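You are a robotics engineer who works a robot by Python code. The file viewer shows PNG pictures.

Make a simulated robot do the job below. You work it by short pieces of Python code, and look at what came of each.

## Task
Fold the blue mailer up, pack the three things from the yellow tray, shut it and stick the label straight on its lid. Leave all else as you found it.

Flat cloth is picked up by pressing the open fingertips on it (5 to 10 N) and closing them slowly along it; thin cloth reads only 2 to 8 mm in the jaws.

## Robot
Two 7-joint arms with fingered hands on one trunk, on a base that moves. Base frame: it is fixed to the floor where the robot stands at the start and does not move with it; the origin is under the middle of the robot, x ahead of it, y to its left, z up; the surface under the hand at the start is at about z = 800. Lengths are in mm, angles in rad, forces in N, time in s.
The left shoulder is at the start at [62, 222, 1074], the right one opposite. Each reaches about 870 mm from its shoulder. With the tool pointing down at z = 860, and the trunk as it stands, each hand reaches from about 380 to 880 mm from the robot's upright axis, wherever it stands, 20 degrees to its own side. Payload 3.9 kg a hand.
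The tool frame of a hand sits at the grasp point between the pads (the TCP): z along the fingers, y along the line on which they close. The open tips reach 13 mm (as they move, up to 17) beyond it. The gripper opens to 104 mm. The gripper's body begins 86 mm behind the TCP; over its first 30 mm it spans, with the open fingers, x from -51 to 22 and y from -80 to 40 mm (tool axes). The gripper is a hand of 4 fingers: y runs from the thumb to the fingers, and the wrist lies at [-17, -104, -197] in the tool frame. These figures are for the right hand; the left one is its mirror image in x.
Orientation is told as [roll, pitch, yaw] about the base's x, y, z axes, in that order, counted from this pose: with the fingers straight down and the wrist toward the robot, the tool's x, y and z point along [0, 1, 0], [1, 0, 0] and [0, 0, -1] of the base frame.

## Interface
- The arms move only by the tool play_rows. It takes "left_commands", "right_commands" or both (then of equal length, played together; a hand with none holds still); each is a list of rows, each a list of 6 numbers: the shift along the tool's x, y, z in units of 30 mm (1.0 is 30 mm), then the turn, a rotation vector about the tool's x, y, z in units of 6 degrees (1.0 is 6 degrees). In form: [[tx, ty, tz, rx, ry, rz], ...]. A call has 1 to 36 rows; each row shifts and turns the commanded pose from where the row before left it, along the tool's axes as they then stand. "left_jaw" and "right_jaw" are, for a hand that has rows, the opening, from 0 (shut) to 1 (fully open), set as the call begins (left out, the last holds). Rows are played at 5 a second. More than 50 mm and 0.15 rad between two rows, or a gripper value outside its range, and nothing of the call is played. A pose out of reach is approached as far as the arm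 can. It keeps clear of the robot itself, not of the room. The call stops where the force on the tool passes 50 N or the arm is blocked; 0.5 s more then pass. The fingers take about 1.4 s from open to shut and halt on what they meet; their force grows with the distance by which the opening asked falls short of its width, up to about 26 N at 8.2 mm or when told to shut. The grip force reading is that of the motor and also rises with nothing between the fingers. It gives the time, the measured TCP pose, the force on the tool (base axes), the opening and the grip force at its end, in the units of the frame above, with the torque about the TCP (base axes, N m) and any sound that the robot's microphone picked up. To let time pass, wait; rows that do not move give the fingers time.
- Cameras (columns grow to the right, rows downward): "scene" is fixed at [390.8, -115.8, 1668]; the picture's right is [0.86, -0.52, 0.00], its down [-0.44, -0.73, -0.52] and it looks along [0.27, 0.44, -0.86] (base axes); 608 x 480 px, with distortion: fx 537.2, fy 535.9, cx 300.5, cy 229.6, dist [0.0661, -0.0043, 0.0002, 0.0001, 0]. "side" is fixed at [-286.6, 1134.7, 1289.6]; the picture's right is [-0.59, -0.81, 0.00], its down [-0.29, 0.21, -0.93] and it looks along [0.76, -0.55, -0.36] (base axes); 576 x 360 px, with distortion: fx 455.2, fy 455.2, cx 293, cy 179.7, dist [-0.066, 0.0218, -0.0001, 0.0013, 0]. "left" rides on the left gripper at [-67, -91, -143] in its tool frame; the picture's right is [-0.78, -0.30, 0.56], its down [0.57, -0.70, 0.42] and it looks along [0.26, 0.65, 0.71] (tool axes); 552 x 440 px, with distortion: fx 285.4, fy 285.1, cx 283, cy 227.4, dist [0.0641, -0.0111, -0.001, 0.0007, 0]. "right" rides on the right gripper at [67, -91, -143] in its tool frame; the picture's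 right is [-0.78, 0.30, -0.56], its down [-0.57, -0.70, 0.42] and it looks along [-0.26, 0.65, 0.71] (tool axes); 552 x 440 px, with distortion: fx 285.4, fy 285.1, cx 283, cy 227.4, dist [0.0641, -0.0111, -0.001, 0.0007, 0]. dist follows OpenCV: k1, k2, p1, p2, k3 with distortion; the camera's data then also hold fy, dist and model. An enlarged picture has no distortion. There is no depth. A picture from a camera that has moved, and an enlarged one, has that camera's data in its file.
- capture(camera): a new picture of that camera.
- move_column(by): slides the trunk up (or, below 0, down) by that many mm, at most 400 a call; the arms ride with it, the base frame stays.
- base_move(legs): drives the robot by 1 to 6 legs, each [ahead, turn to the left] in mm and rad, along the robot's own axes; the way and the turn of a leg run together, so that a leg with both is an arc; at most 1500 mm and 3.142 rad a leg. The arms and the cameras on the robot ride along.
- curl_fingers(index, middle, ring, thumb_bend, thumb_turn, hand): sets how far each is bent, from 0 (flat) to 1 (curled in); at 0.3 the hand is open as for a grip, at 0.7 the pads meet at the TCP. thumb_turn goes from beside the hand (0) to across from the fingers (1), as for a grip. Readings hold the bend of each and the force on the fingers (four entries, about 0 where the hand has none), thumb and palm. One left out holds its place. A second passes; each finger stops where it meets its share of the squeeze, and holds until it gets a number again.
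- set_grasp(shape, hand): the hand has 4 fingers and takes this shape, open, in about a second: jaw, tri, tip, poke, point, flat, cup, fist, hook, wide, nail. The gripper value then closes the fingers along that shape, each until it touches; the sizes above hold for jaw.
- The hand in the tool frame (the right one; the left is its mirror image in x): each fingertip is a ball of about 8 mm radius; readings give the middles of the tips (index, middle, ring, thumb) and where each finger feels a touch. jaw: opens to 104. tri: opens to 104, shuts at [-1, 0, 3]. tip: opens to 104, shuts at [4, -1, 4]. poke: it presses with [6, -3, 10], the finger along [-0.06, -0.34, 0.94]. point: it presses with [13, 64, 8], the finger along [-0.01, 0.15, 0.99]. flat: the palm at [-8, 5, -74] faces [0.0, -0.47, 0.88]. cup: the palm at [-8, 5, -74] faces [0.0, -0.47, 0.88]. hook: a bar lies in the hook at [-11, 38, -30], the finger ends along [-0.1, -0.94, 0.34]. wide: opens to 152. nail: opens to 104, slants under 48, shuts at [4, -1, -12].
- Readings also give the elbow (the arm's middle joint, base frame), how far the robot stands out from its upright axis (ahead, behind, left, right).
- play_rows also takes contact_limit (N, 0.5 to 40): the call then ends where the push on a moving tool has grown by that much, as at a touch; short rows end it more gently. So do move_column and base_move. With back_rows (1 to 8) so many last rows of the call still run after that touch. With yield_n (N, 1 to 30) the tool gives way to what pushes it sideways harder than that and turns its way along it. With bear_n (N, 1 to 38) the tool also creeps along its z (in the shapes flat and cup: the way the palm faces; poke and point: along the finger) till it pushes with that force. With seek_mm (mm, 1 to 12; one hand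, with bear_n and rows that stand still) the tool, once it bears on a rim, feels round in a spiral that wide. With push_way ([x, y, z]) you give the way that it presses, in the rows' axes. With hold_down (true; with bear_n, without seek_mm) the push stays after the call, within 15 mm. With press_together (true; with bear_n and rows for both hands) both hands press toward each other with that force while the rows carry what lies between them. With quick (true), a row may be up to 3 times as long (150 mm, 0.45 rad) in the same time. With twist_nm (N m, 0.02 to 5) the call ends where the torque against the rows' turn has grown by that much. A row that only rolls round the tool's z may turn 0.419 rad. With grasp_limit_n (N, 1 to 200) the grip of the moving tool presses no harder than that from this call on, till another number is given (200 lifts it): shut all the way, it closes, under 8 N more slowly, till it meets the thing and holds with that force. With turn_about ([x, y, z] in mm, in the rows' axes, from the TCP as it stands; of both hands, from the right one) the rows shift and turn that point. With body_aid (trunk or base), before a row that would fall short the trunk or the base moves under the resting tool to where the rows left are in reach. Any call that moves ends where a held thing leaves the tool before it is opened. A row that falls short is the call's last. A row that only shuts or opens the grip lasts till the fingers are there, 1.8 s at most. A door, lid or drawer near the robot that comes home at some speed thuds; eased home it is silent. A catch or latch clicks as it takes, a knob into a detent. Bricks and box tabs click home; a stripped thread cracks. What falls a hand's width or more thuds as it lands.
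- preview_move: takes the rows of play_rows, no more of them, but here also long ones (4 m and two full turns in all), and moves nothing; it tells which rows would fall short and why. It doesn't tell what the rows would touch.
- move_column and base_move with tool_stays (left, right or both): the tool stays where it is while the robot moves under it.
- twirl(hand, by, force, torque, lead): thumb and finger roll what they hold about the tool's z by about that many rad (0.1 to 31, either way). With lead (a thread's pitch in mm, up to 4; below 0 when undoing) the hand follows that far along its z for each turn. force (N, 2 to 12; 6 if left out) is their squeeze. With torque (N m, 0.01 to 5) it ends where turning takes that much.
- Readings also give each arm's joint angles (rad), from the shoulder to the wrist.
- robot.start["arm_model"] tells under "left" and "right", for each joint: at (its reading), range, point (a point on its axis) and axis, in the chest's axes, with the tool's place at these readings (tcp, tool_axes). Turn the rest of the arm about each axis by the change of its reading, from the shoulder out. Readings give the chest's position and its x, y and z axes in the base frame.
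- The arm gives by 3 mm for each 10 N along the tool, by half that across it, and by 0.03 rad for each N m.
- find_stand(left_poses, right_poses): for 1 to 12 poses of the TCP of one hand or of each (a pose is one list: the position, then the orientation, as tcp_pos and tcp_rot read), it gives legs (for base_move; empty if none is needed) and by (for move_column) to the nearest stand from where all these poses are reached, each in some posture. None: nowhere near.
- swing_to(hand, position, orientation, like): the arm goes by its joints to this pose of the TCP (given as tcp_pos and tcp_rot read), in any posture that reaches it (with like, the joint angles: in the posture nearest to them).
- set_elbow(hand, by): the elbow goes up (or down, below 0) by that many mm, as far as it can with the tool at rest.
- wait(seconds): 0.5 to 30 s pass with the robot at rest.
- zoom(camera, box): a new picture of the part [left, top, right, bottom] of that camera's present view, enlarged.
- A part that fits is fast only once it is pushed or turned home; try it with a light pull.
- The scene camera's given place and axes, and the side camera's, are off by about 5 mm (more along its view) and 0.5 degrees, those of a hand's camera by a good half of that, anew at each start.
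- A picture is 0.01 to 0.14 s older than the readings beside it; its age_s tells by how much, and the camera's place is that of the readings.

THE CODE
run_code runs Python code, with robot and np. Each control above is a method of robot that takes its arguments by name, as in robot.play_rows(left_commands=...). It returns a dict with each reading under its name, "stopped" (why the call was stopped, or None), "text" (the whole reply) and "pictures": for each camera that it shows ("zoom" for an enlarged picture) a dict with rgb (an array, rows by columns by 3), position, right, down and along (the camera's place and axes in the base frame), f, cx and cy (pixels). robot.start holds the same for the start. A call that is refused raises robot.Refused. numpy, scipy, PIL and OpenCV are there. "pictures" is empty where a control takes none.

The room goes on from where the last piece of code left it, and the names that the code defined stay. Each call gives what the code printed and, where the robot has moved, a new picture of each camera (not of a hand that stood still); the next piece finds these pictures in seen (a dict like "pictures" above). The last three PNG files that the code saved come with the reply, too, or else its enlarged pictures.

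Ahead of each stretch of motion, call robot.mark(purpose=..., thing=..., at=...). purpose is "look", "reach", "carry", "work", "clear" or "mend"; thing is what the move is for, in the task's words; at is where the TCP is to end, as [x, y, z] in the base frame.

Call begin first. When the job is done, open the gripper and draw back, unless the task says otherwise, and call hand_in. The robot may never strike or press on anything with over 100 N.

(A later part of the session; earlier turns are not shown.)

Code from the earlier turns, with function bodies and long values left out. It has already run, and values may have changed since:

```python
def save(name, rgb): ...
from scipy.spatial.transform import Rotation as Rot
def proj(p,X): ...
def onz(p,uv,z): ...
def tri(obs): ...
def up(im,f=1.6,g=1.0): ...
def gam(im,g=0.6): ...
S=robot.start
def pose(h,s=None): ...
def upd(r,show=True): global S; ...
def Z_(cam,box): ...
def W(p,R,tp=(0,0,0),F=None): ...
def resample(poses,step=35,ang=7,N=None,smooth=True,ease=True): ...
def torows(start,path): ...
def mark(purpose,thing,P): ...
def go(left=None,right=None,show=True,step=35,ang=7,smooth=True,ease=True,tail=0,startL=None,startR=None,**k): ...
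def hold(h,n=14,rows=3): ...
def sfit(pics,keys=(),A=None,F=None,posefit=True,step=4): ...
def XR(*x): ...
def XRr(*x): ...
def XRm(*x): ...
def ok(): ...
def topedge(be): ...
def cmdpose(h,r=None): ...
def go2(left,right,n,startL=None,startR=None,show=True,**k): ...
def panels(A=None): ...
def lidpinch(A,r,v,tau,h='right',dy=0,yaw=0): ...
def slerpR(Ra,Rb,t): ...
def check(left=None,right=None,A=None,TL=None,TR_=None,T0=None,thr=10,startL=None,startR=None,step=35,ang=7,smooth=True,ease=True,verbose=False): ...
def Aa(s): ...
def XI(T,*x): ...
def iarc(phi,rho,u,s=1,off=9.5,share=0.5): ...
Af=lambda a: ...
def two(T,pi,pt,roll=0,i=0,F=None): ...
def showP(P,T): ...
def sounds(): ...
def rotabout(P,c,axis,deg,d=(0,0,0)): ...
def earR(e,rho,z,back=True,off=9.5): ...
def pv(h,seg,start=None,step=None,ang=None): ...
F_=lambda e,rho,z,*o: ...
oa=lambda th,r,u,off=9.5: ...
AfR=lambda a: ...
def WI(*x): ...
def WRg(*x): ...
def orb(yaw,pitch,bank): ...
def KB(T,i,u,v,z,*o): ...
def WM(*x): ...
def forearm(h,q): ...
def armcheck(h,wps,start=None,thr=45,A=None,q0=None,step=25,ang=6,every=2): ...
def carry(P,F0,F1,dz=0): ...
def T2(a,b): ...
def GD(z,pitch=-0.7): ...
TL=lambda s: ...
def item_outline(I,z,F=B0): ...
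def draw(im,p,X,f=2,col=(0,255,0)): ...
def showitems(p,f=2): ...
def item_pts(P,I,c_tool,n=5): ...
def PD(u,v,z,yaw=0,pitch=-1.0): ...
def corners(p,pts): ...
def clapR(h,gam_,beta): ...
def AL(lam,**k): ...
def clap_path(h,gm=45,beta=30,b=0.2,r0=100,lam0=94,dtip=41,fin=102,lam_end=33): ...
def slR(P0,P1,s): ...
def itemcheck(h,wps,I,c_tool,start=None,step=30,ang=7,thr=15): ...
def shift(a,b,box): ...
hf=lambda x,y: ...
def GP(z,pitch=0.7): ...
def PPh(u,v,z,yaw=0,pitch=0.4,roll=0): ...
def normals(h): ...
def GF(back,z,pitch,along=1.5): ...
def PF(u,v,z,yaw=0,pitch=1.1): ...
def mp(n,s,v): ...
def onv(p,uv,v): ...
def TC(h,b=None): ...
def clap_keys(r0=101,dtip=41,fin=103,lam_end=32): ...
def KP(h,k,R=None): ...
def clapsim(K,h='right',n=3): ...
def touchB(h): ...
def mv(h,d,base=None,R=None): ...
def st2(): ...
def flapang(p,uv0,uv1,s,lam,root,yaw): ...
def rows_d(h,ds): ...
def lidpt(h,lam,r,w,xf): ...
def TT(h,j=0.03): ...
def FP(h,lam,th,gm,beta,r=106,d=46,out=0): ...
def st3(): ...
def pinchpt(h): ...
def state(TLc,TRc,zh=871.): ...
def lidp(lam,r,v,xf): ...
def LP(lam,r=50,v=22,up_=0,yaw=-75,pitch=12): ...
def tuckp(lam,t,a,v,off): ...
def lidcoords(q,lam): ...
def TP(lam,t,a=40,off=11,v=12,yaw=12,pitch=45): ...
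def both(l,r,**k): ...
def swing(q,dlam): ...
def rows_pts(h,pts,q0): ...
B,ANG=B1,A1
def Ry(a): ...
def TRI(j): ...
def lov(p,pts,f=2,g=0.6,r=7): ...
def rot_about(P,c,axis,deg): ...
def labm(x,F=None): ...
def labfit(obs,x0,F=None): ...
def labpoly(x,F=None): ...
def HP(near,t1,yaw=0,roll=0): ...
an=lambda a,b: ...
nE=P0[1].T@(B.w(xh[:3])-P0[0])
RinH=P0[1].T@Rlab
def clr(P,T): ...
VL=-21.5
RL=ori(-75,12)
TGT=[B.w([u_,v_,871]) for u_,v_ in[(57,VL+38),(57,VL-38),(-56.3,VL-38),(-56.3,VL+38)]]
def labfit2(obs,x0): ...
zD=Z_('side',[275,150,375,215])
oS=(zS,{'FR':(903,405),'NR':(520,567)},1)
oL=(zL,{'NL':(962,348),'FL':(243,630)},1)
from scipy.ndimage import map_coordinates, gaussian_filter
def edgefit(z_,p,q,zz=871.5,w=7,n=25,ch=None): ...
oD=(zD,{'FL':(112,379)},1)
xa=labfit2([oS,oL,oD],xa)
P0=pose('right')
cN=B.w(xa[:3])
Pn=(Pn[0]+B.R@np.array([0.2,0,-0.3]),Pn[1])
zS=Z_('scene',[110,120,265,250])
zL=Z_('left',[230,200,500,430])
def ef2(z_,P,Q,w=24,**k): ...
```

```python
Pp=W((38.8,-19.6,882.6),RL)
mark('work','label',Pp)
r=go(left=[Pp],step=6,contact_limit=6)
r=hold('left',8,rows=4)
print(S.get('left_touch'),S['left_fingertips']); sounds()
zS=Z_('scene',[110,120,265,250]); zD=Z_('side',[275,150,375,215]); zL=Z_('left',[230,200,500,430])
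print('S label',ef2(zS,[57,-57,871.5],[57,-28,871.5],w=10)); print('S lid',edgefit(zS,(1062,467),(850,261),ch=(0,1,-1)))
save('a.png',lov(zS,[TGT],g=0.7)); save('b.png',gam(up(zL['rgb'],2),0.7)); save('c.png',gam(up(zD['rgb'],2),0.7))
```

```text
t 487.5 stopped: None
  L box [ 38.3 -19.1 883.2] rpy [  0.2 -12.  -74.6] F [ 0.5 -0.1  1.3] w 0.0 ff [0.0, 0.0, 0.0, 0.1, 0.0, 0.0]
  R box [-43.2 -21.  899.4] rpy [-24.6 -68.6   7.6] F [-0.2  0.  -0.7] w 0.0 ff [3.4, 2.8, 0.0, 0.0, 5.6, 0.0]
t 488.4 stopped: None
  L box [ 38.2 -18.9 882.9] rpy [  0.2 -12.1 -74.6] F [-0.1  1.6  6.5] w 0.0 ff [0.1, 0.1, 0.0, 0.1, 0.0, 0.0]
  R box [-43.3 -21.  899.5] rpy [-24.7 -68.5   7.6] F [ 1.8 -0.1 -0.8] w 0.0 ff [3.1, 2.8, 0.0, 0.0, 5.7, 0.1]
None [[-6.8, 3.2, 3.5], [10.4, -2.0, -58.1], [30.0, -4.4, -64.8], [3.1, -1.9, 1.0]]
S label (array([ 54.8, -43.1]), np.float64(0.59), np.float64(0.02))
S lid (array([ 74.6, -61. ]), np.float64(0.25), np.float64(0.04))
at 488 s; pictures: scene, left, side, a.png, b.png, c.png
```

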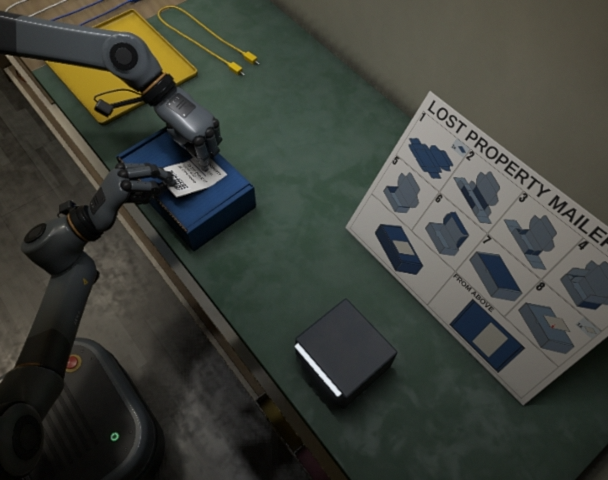

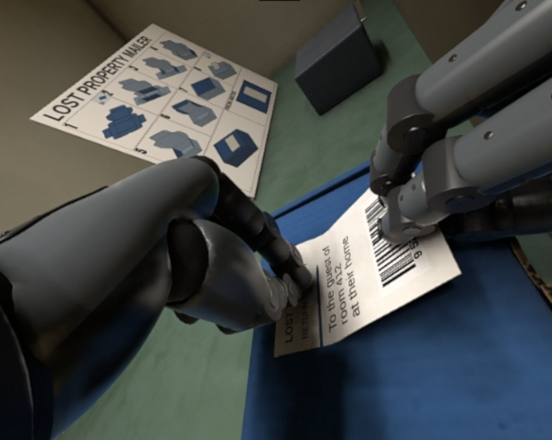

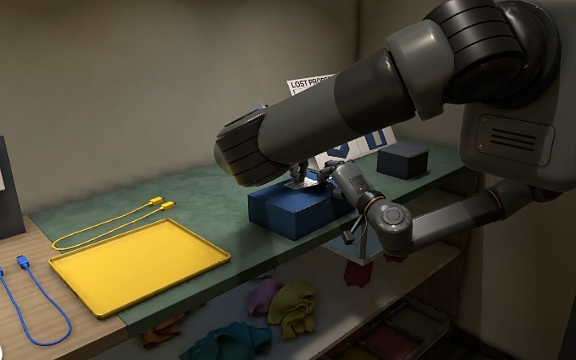

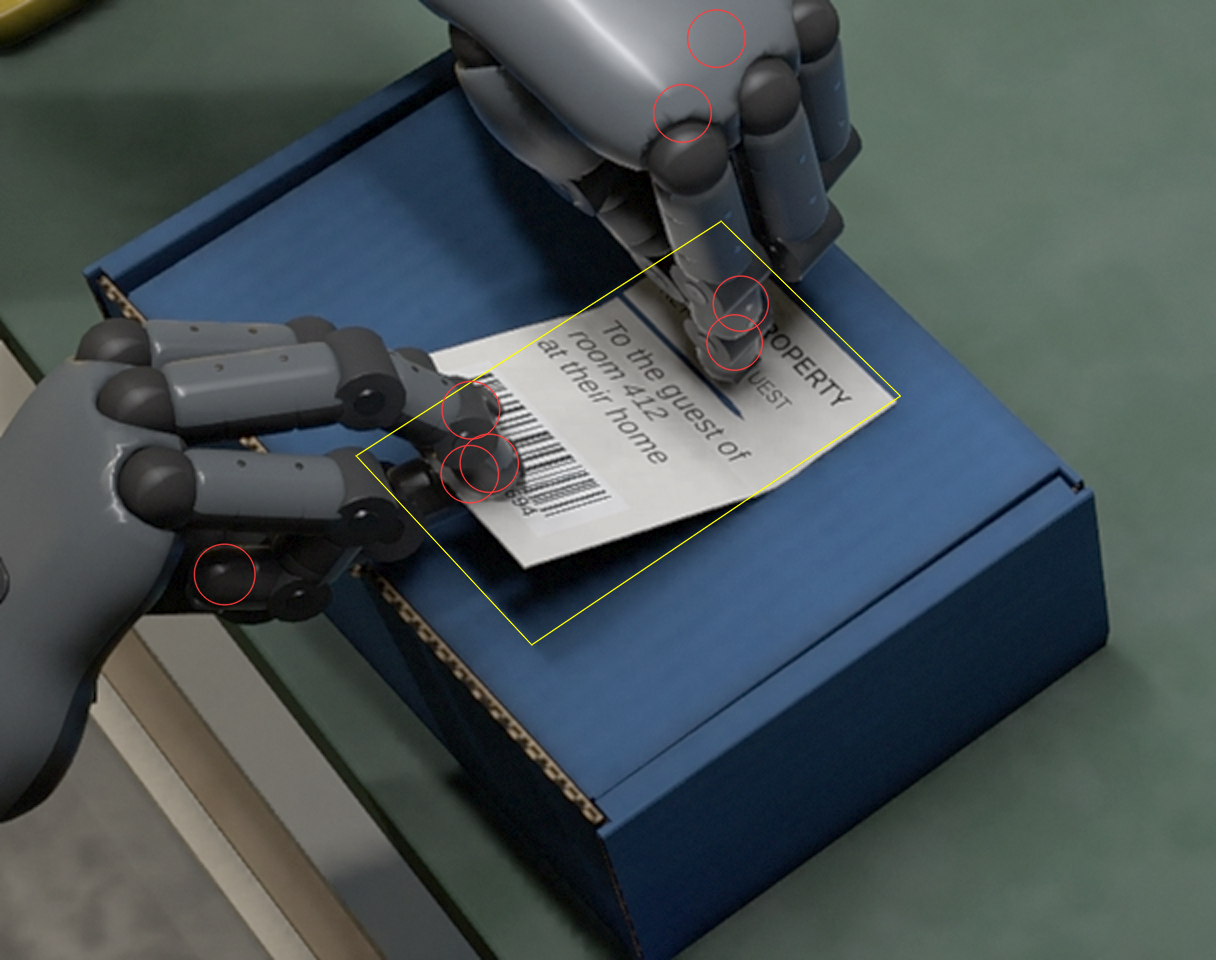

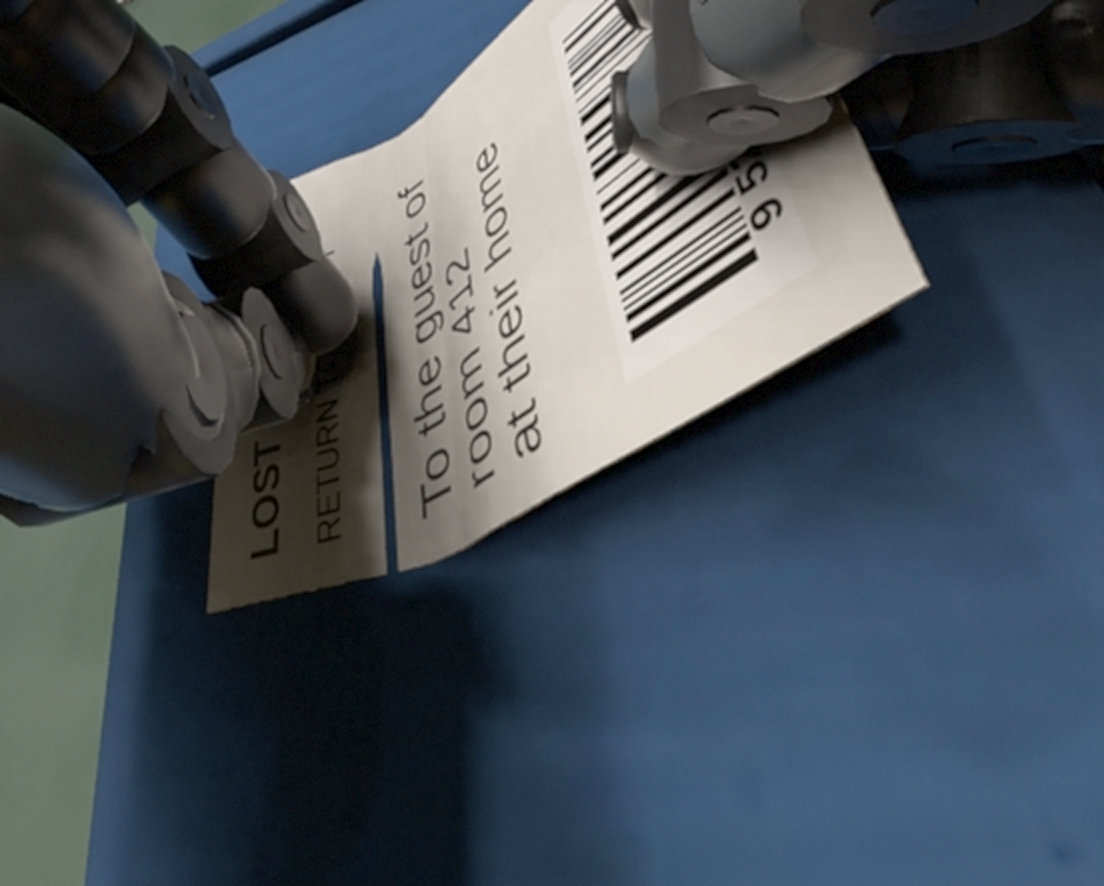

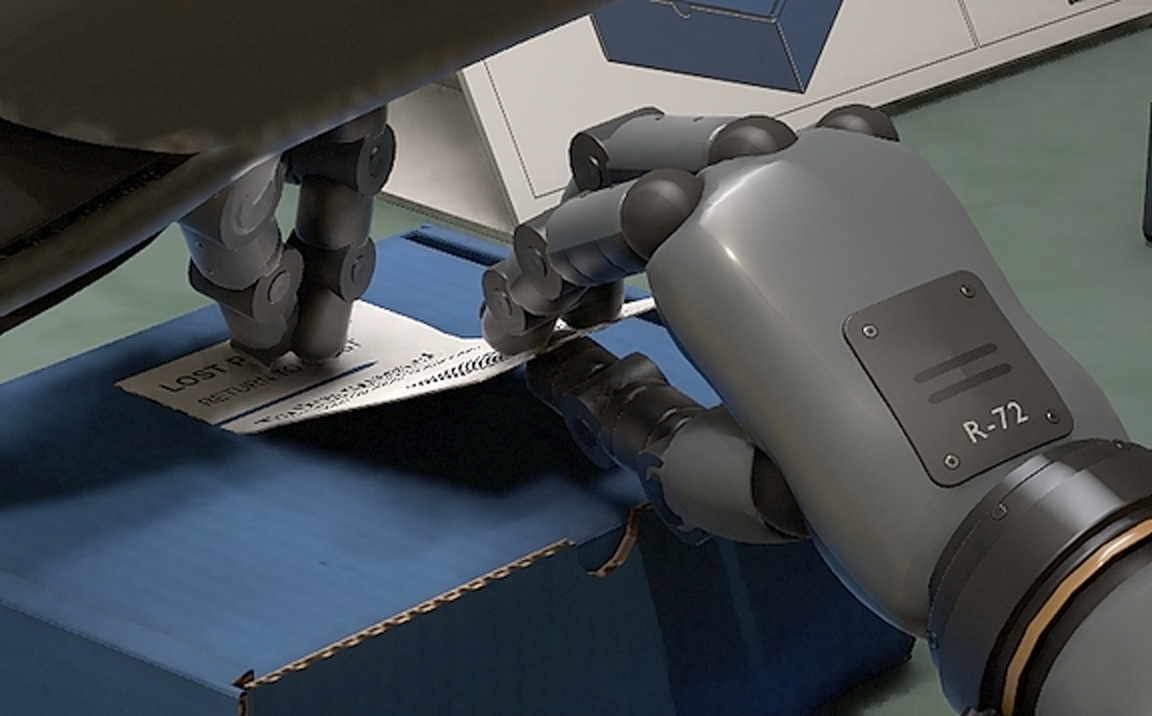

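```python
P0=pose('right'); off=lambda d:(P0[0]+B.R@np.array(d,float),P0[1])
wr=[off((-14,1,3)),off((-40,3,6)),off((-85,-10,12)),off((-115,-55,20))]
for w_ in [P0]+wr: print(clr(w_,TRI(0.07)))
rows=[[0.]*6]*2+torows(P0,resample([P0]+wr[:2],step=9,ease=False))+torows(wr[1],resample(wr[1:],step=24,ease=True))
print(len(rows),robot.preview_move(right_commands=rows)['text'].split('\n')[0])
mark('clear','label',wr[-1])
r=upd(robot.play_rows(right_commands=rows,right_jaw=0.07)); sounds()
zS=Z_('scene',[110,120,265,250]); zD=Z_('side',[275,150,375,215]); zL=Z_('left',[230,200,552,430])
save('a.png',lov(zS,[TGT],g=0.7)); save('b.png',gam(up(zL['rgb'],2),0.7)); save('c.png',gam(up(zD['rgb'],2),0.7))
```

```text
[('th2', 0.9), ('th2', 1.4)]
[('th2', 4.2), ('th3', 6.1)]
[('thT', 15.4), ('th3', 16.6)]
[('thT', 52.7), ('idxT', 56.4)]
[('thT', 83.3), ('idxT', 83.9)]
13 every row is in reach
t 492.8 stopped: None
  L box [ 38.1 -19.2 880.7] rpy [  0.3 -12.3 -74.6] F [-0.8  1.3  9.4] w 0.0 ff [0.0, 0.1, 0.0, 0.0, 0.0, 0.1]
  R box [-158.6  -74.   916.5] rpy [-24.6 -68.5   7.6] F [ 0.1 -0.9  1. ] w 8.6 ff [0.0, 0.0, 0.0, 0.0, 0.5, 0.0]
at 493 s; pictures: scene, right, side, a.png, b.png, c.png
```

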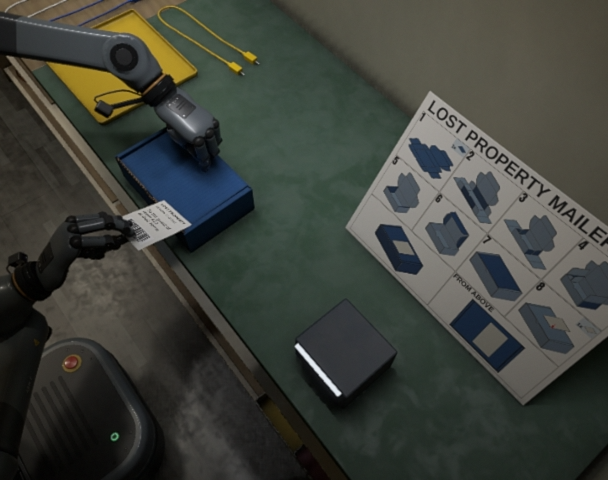

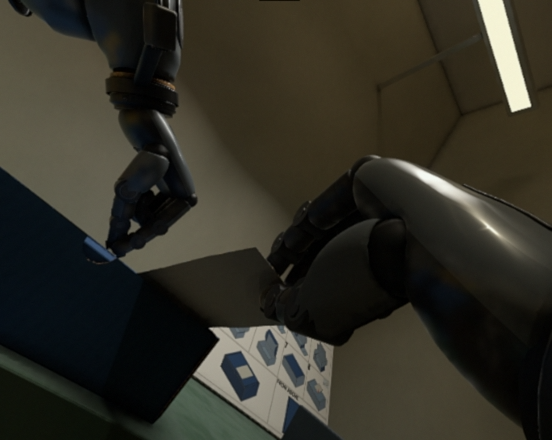

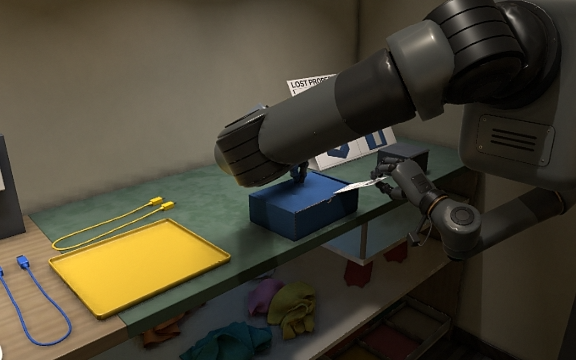

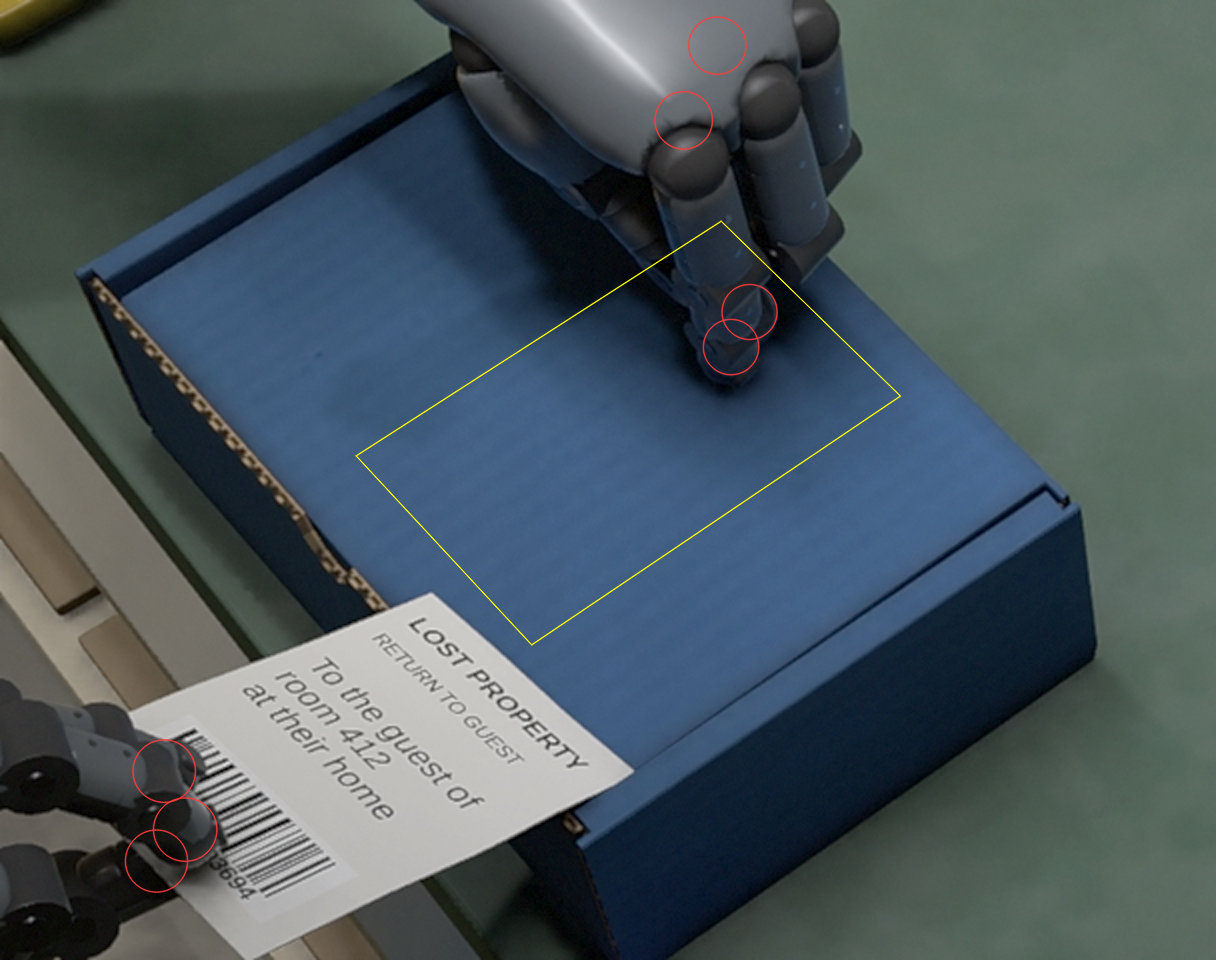

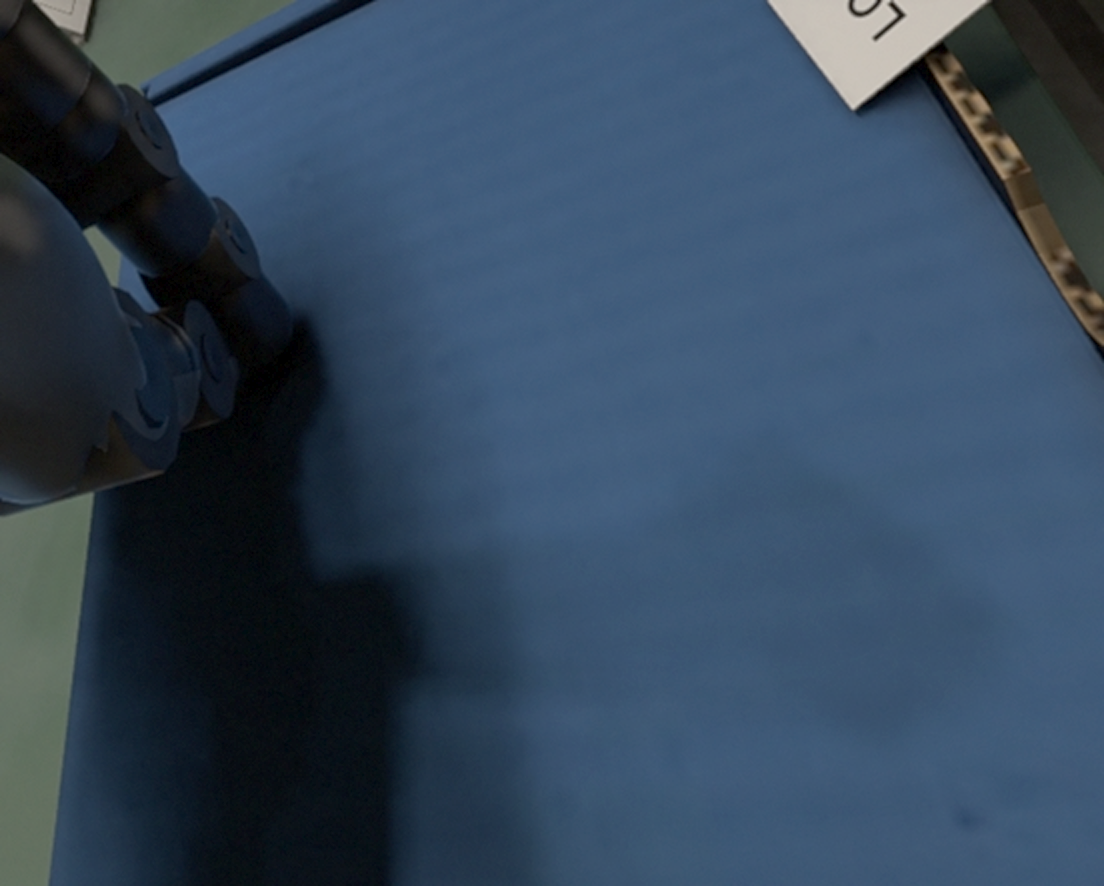

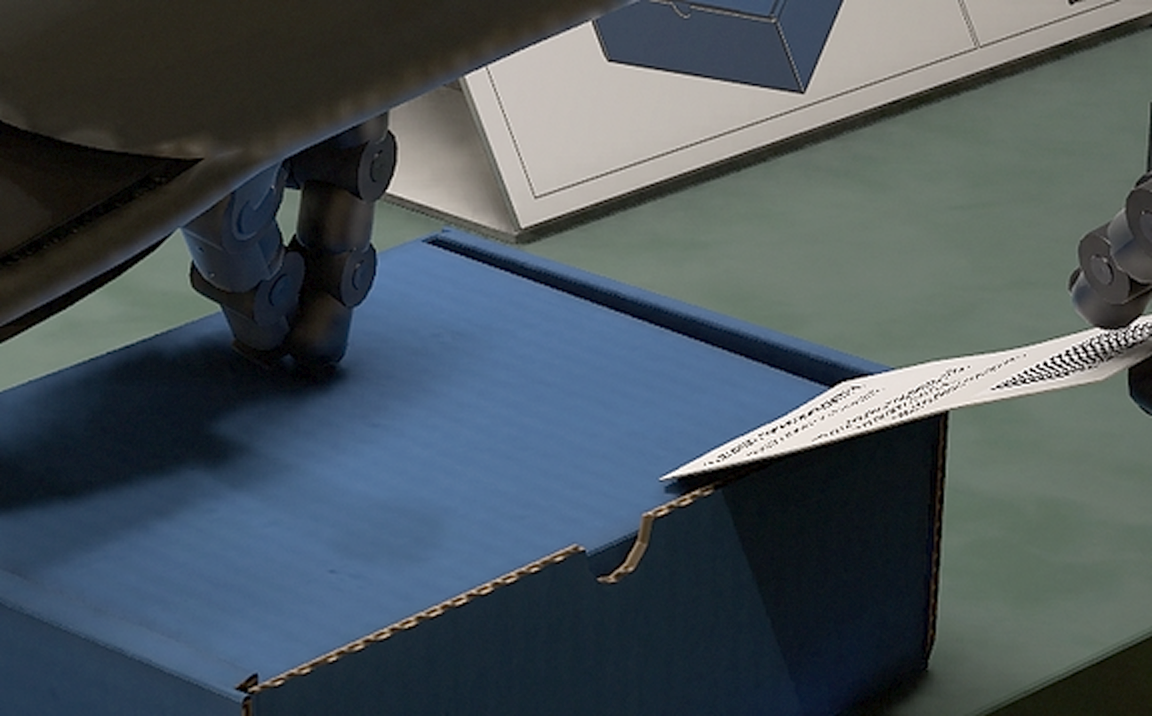

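```python
print(S['text'])
zR=Z_('right',[120,200,340,380]); zS=Z_('scene',[95,180,215,270]); zD=Z_('side',[325,160,405,210])
save('a.png',lov(zR,[],g=0.45)); save('b.png',lov(zS,[],g=0.7)); save('c.png',lov(zD,[],g=0.6))
```

```text
time_s: 492.8
left_tcp_pos: [558.6, 501.8, 880.7]
left_tcp_rot: [0.006, -0.214, -1.115]
left_wrist_force: [-1.0, 1.1, 9.4]
left_still pressing with: 8
left_moment: [0.03, 0.03, 0.02]
left_grip_width: 0.0
left_finger_force: 12.0
left_shape: tip
left_bend: [0.71, 1.0, 1.0, 0.7, 1.0]
left_finger forces: [0.0, 0.1, 0.0, 0.0, 0.0, 0.1]
left_fingertips: [[-7.5, 2.3, 2.6], [10.4, -2.0, -58.1], [30.0, -4.4, -64.8], [3.5, 0.0, 1.4]]
left_joint angles: [0.853, 0.693, -1.038, 1.232, -1.302, 0.71, 2.14]
left_elbow: [225.8, 820.5, 1102.1]
right_tcp_pos: [375.5, 411.4, 916.5]
right_tcp_rot: [-0.429, -1.196, 0.32]
right_wrist_force: [0.3, -0.9, 1.0]
right_moment: [0.01, 0.0, -0.01]
right_grip_width: 8.6
right_finger_force: 0.0
right_shape: tri
right_bend: [0.69, 0.69, 1.0, 0.65, 1.0]
right_finger forces: [0.0, 0.0, 0.0, 0.0, 0.5, 0.0]
right_fingertips: [[8.3, 8.9, 4.4], [-10.6, 8.7, 4.3], [-30.1, -3.9, -64.0], [-0.1, -10.6, 1.2]]
right_touch: [-, -, -, [-0.2, -3.1, 2.0]]
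right_joint angles: [-0.124, 0.538, -1.098, 1.778, -1.827, -1.379, 1.824]
right_elbow: [57.7, 93.3, 970.7]
right joints allow a turn about the tool's z of: [1.571, -3.142]
trunk travel left (down, up): [-685.0, 255.0]
robot x, y, heading: [-36.9, 429.2, 0.128]
stands out: [643.0, 241.0, 429.0, 423.0]
chest position: [-33.3, 431.0, 1232.2]
chest axes: [[0.992, 0.1261, 0.001], [-0.1261, 0.992, -0.0002], [-0.001, 0.0001, 1.0]]
stops so far: 1
at 493 s; pictures: a.png, b.png, c.png
```

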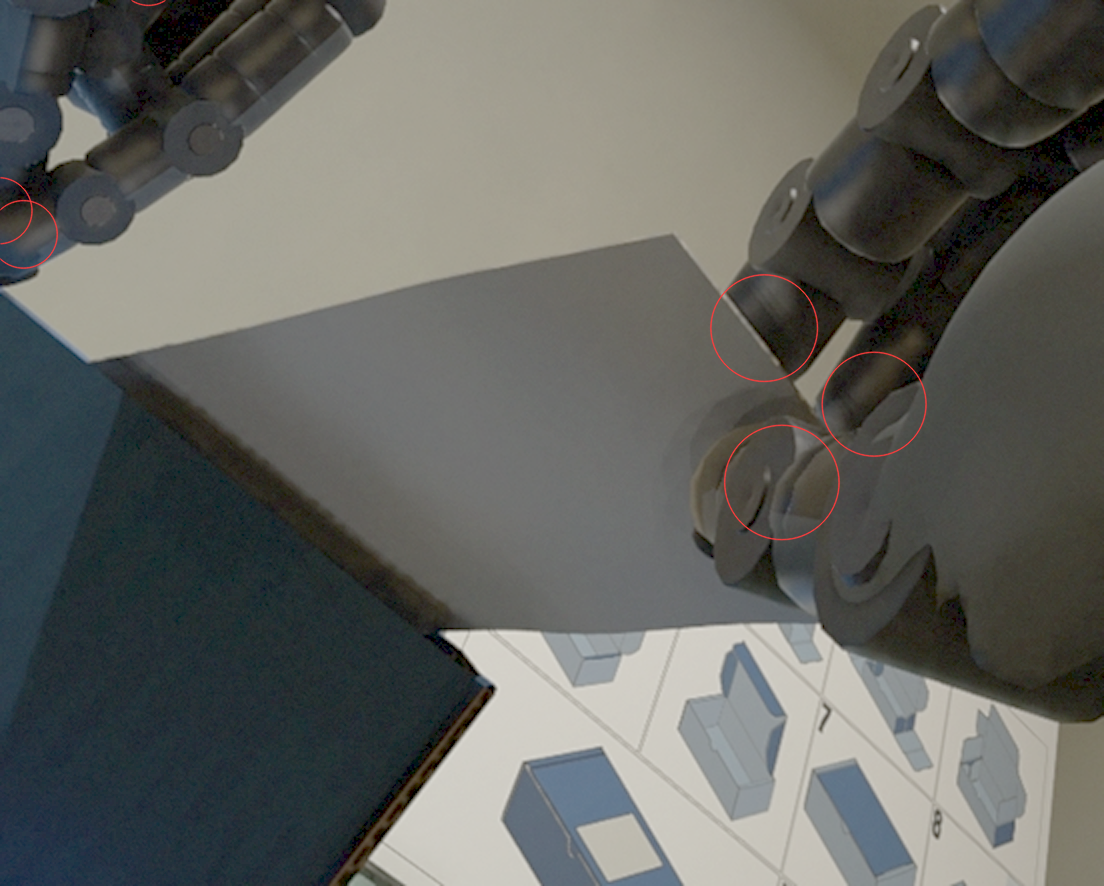

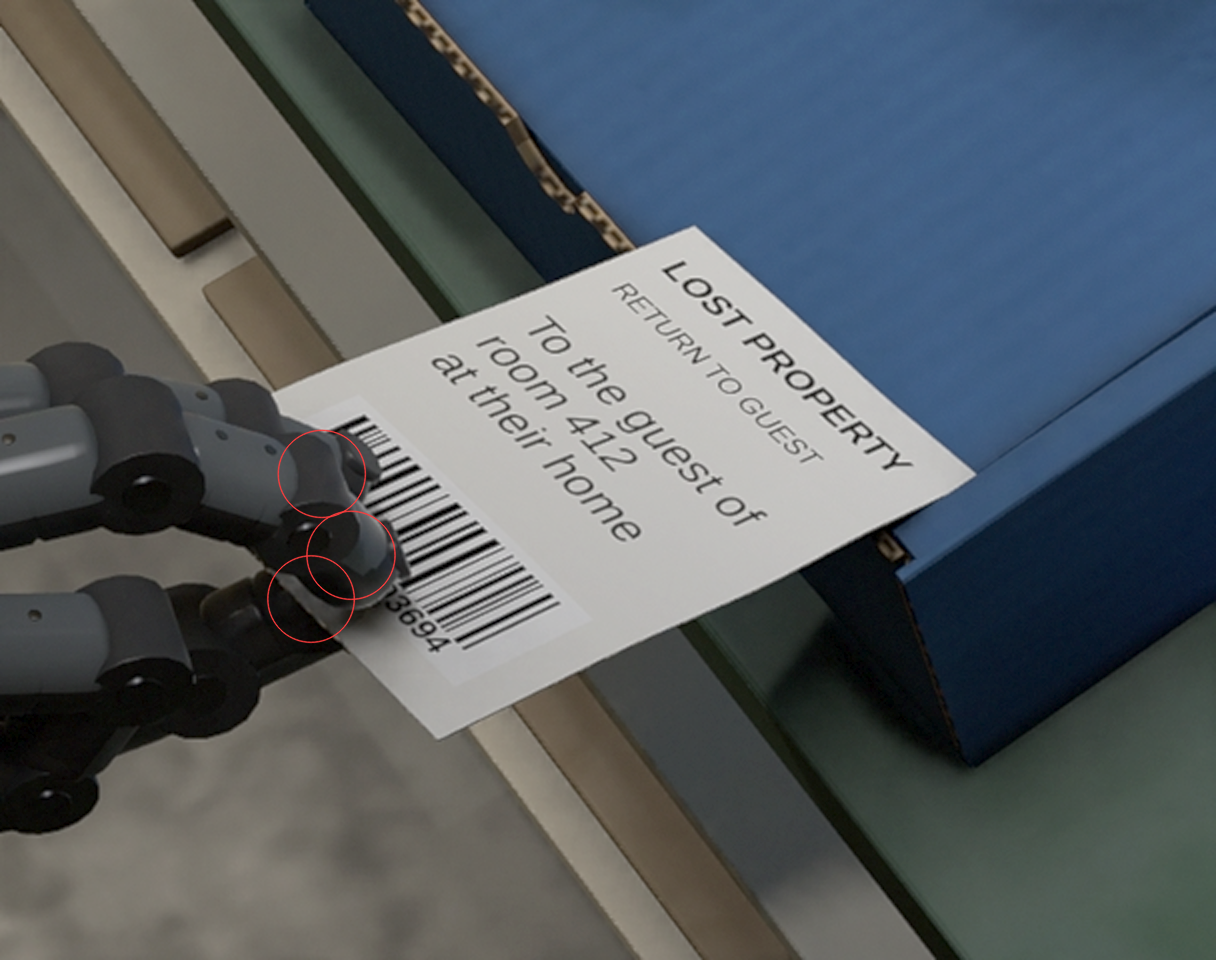

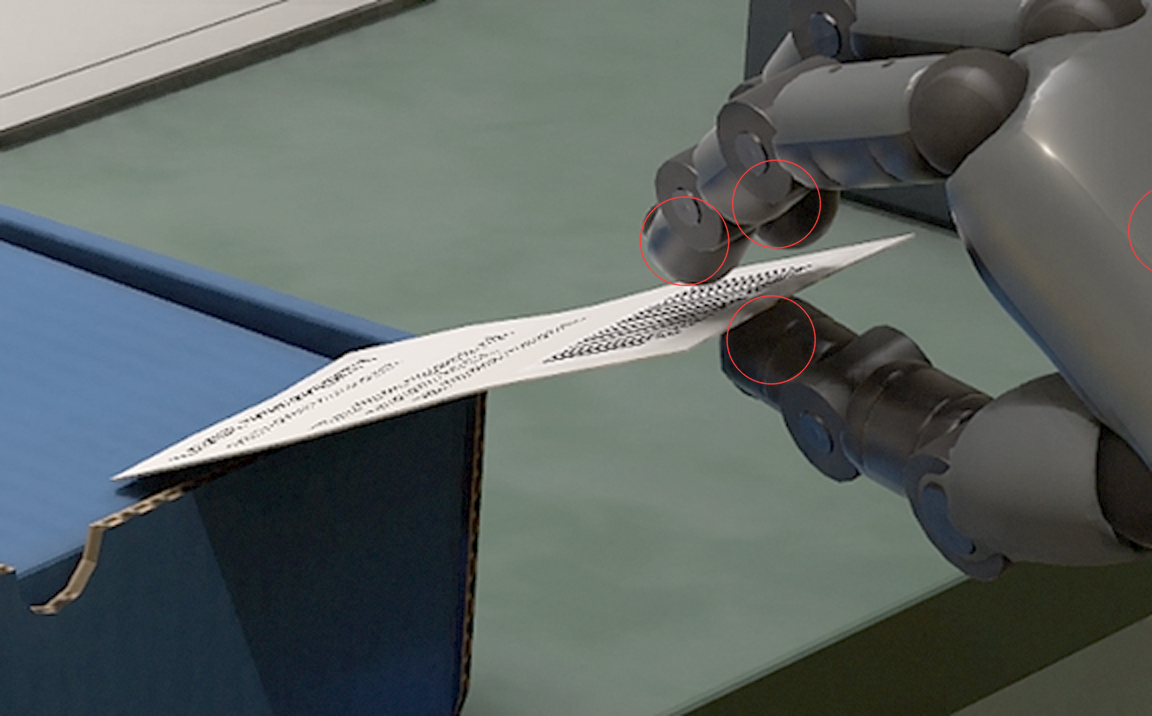

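```python
mark('mend','label',pose('right'))
t0=S['time_s']
r=upd(robot.play_rows(right_commands=[[0]*6]*4,right_jaw=0.0,grasp_limit_n=8))
print(S['right_fingertips'],S.get('right_touch')); sounds()
B2,A2=sfit([Z_('scene',[90,70,300,270]),Z_('side',[230,130,380,250])],(),AL(-2,t=92))
zR=Z_('right',[120,200,340,380]); zS=Z_('scene',[95,180,215,270]); zD=Z_('side',[325,160,405,210])
save('a.png',lov(zR,[],g=0.45)); save('b.png',lov(zS,[],g=0.7)); save('c.png',lov(zD,[],g=0.6))
```

```text
t 494.6 stopped: None
  L box [ 38.1 -19.2 880.7] rpy [  0.3 -12.3 -74.6] F [-0.8  1.6  8.2] w 0.0 ff [0.0, 0.0, 0.0, 0.1, 0.0, 0.0]
  R box [-157.3  -75.5  916.4] rpy [-24.6 -68.5   7.6] F [-0.7 -0.8  0.1] w 0.1 ff [3.3, 2.1, 0.0, 0.0, 4.1, 0.0]
[[7.2, 4.7, 4.6], [-11.0, 5.2, 3.1], [-29.8, -6.4, -63.3], [0.5, -8.0, 2.0]] [[7.2, -0.8, 2.3], [-11.2, -1.0, 2.7], None, [-0.2, -1.2, 2.7]]
pose in B0 [-47.4   3.7] 1.22 deg {} cost 2027 -> 692
at 495 s; pictures: scene, right, side, a.png, b.png, c.png
```

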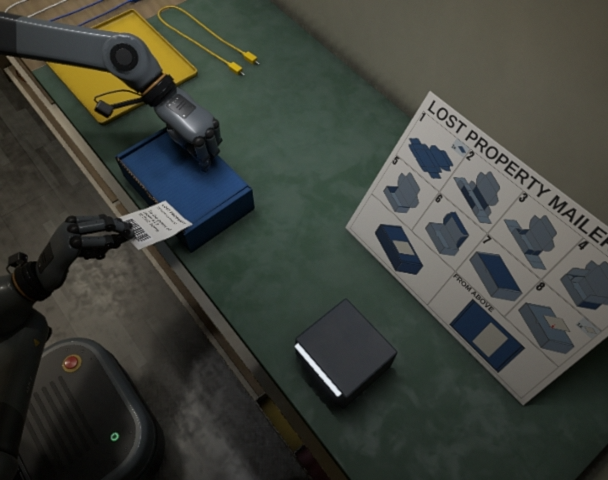

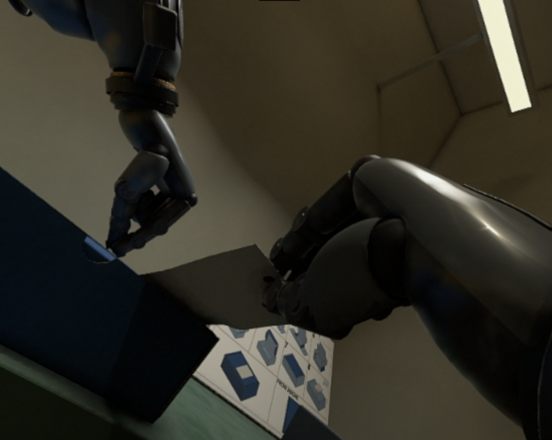

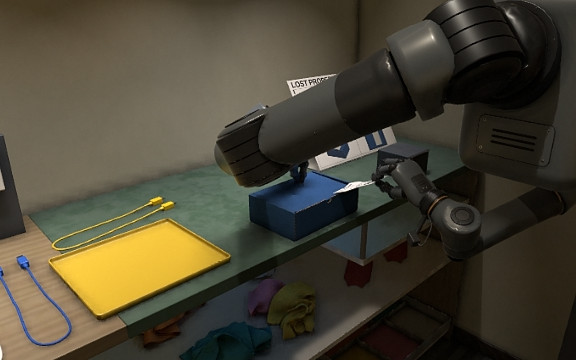

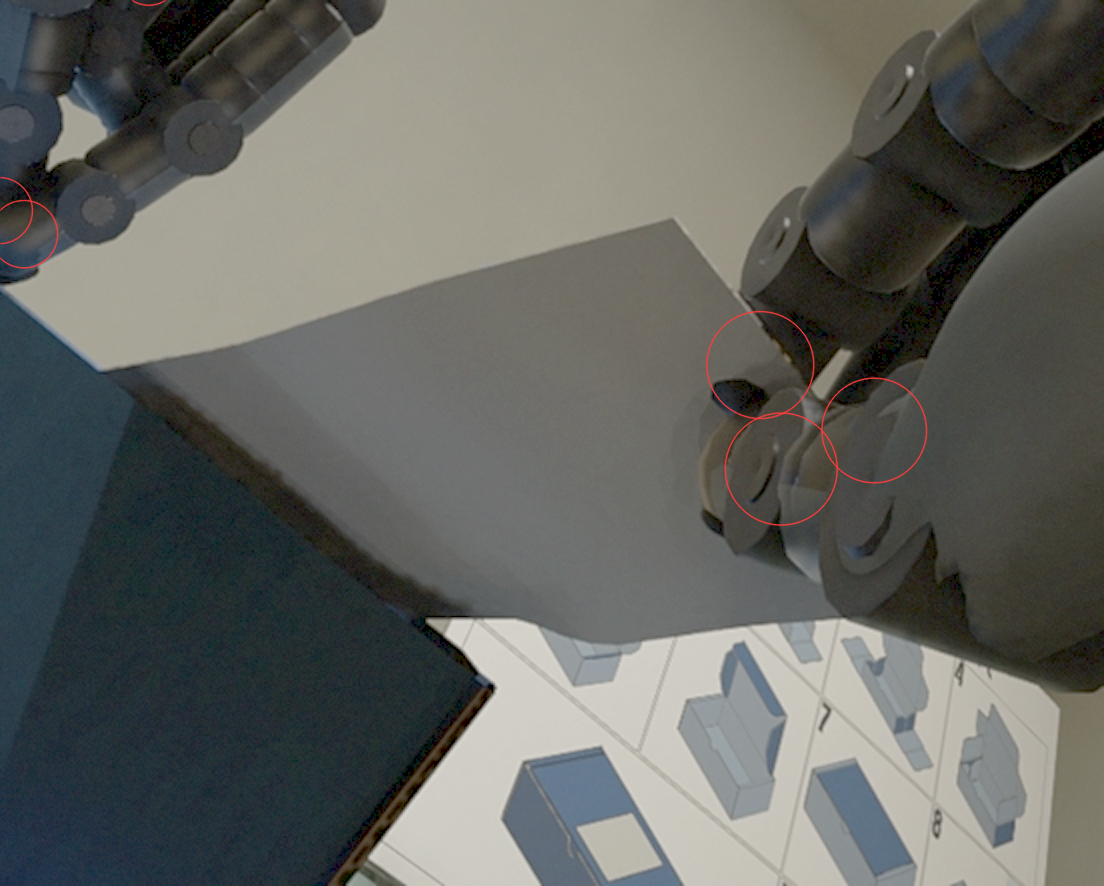

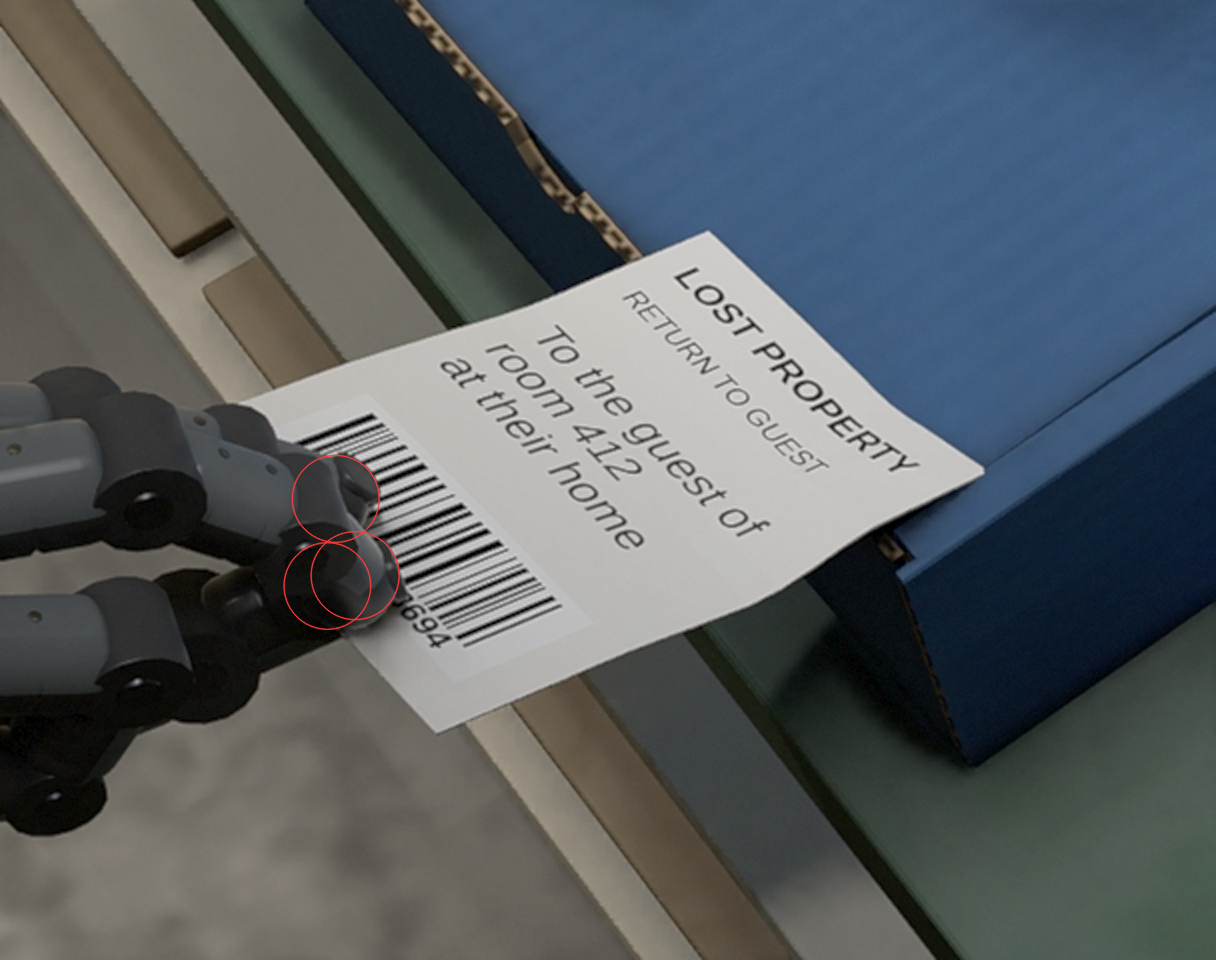

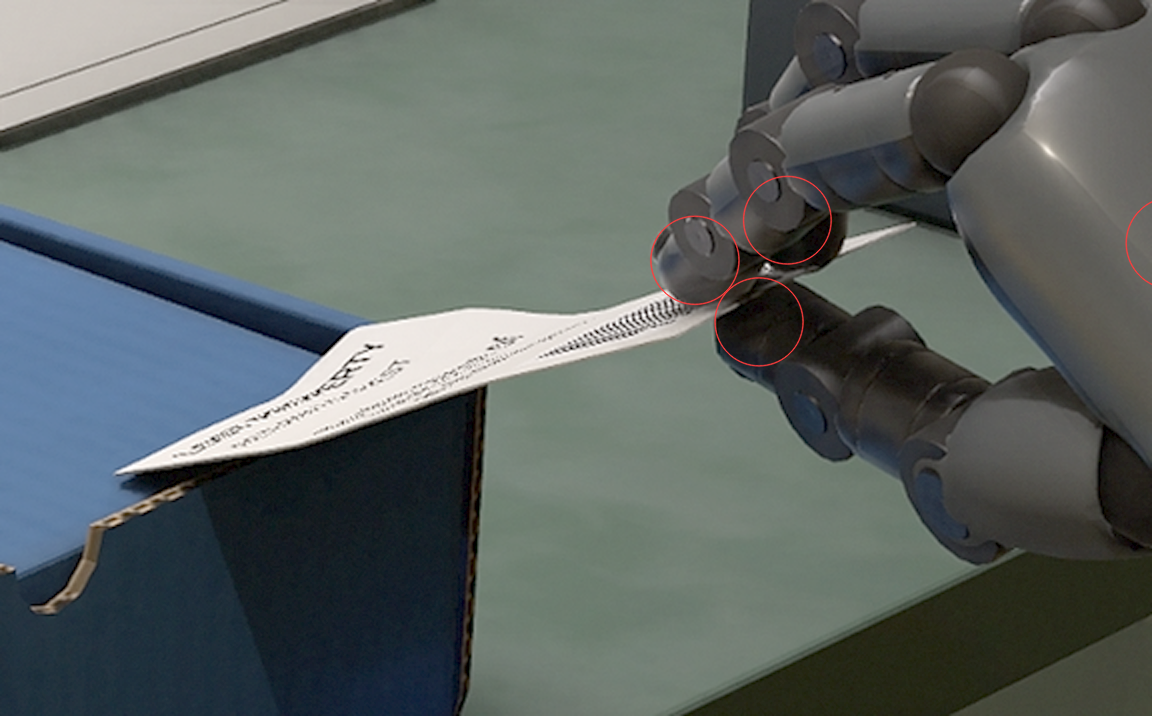

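```python
B=B2
NR,e1=tri([(zS,hf(437,734)),(zD,hf(916,224))]); NL,e2=tri([(zR,hf(674,216)),(zD,hf(672,337))])
print(B.l(NR).round(1),e1,B.l(NL).round(1),e2,np.linalg.norm(NR-NL).round(1))
P0=pose('right'); print('near edge in hand',(P0[1].T@((NR+NL)/2-P0[0])).round(1),'was',nE.round(1))
print('edge dir in hand',(P0[1].T@(NL-NR)/76).round(3),'was',RinH[:,1].round(3))
oS=(zS,{'NR':(437,734),'1L':(452,328),'1R':(622,655)},1); oR=(zR,{'NL':(674,216),'1L':(425,283)},1); oD=(zD,{'NL':(672,337),'NR':(916,224)},1)
xa=labfit2([oS,oR,oD],np.r_[B.l((NR+NL)/2),0,0,28,25,15]); print({k:B.l(v).round(1) for k,v in labm(xa).items()})
```

```text
[-155.2 -118.5  914.9] [0.4, 0.4] [-160.7  -41.9  917.6] [0.7, 0.7] 76.8
near edge in hand [-3.3 -2.4 -4.8] was [-4.4 -0.9 -9.8]
edge dir in hand [ 0.941  0.063 -0.363] was [ 0.953  0.047 -0.3  ]
fit [-154.31  -81.11  915.97   -2.32    0.88   19.84   25.     15.  ] rms 2.45
{'NL': array([-152.8,  -43.1,  916.6]), 'NR': array([-155.8, -119.1,  915.4]), '1L': array([-117.3,  -44.4,  903.7]), '1R': array([-120.3, -120.3,  902.6]), '2L': array([-83.1, -45.5, 887.8]), '2R': array([ -86.1, -121.5,  886.6]), 'FL': array([-46.6, -46.9, 878. ]), 'FR': array([ -49.7, -122.8,  876.8])}
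at 495 s; pictures: none, as the robot has not moved
```

```python
nE=np.array([-3.3,-1.8,-4.8]); RinH=RinH@Rot.from_euler('z',1.8,degrees=True).as_matrix()@Ry(3.5)
Pa=HP((-153,-76,936),17); Pb=HP((-112,-46,936),10); Ph=HP((-48,VL,923),9)
pl,Rl=pose('left'); wl=[(pl+[0,0,22.],Rl),W((40,-12,918),RL),W((40,-12,920),RL)]
check(left=wl,right=[Pa,Pb,Ph],thr=12,step=18,ang=4)
if pv('right',[Pa,Pb,Ph],step=18,ang=4):
    mark('mend','label',Ph)
    r=go(left=wl,right=[Pa,Pb,Ph],step=18,ang=4,tail=2)
    print(S['right_fingertips'],B.l(pose('right')[0]).round(1),B.l(Ph[0]).round(1)); sounds()
    zS=Z_('scene',[110,120,265,250]); zD=Z_('side',[275,150,375,215]); zL=Z_('left',[250,130,552,400])
    TGT=[B.w([u_,v_,871]) for u_,v_ in[(57,VL+38),(57,VL-38),(-56.3,VL-38),(-56.3,VL+38)]]
    save('a.png',lov(zS,[TGT],g=0.7)); save('b.png',gam(up(zL['rgb'],2),0.7)); save('c.png',gam(up(zD['rgb'],2),0.7))
```

```text
0 L: l[idxT 3 thT 3 idx3 7 th3 7] | R: 
1 L: l[idxT 7 thT 7 idx3 11 th3 12] | R: 
2 L: l[idxT 11 thT 11] | R: 
11 rows
10 every row is in reach
t 498.0 stopped: None
  L box [ 38.5 -13.1 916.3] rpy [ -0.3 -11.9 -75.3] F [0.4 0.8 0.1] w 0.0 ff [0.0, 0.1, 0.0, 0.0, 0.0, 0.1]
  R box [-41.7 -19.5 926.3] rpy [-61.  -85.8  41.7] F [0.2 0.1 0.1] w 0.1 ff [3.7, 2.5, 0.0, 0.0, 5.3, 0.0]
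[[6.7, 4.6, 2.6], [-11.0, 5.2, 3.1], [-30.8, -4.8, -63.6], [0.5, -8.0, 2.0]] [-41.7 -19.5 926.3] [-42.3 -19.9 924.4]
at 498 s; pictures: scene, right, left, side, a.png, b.png, c.png
```

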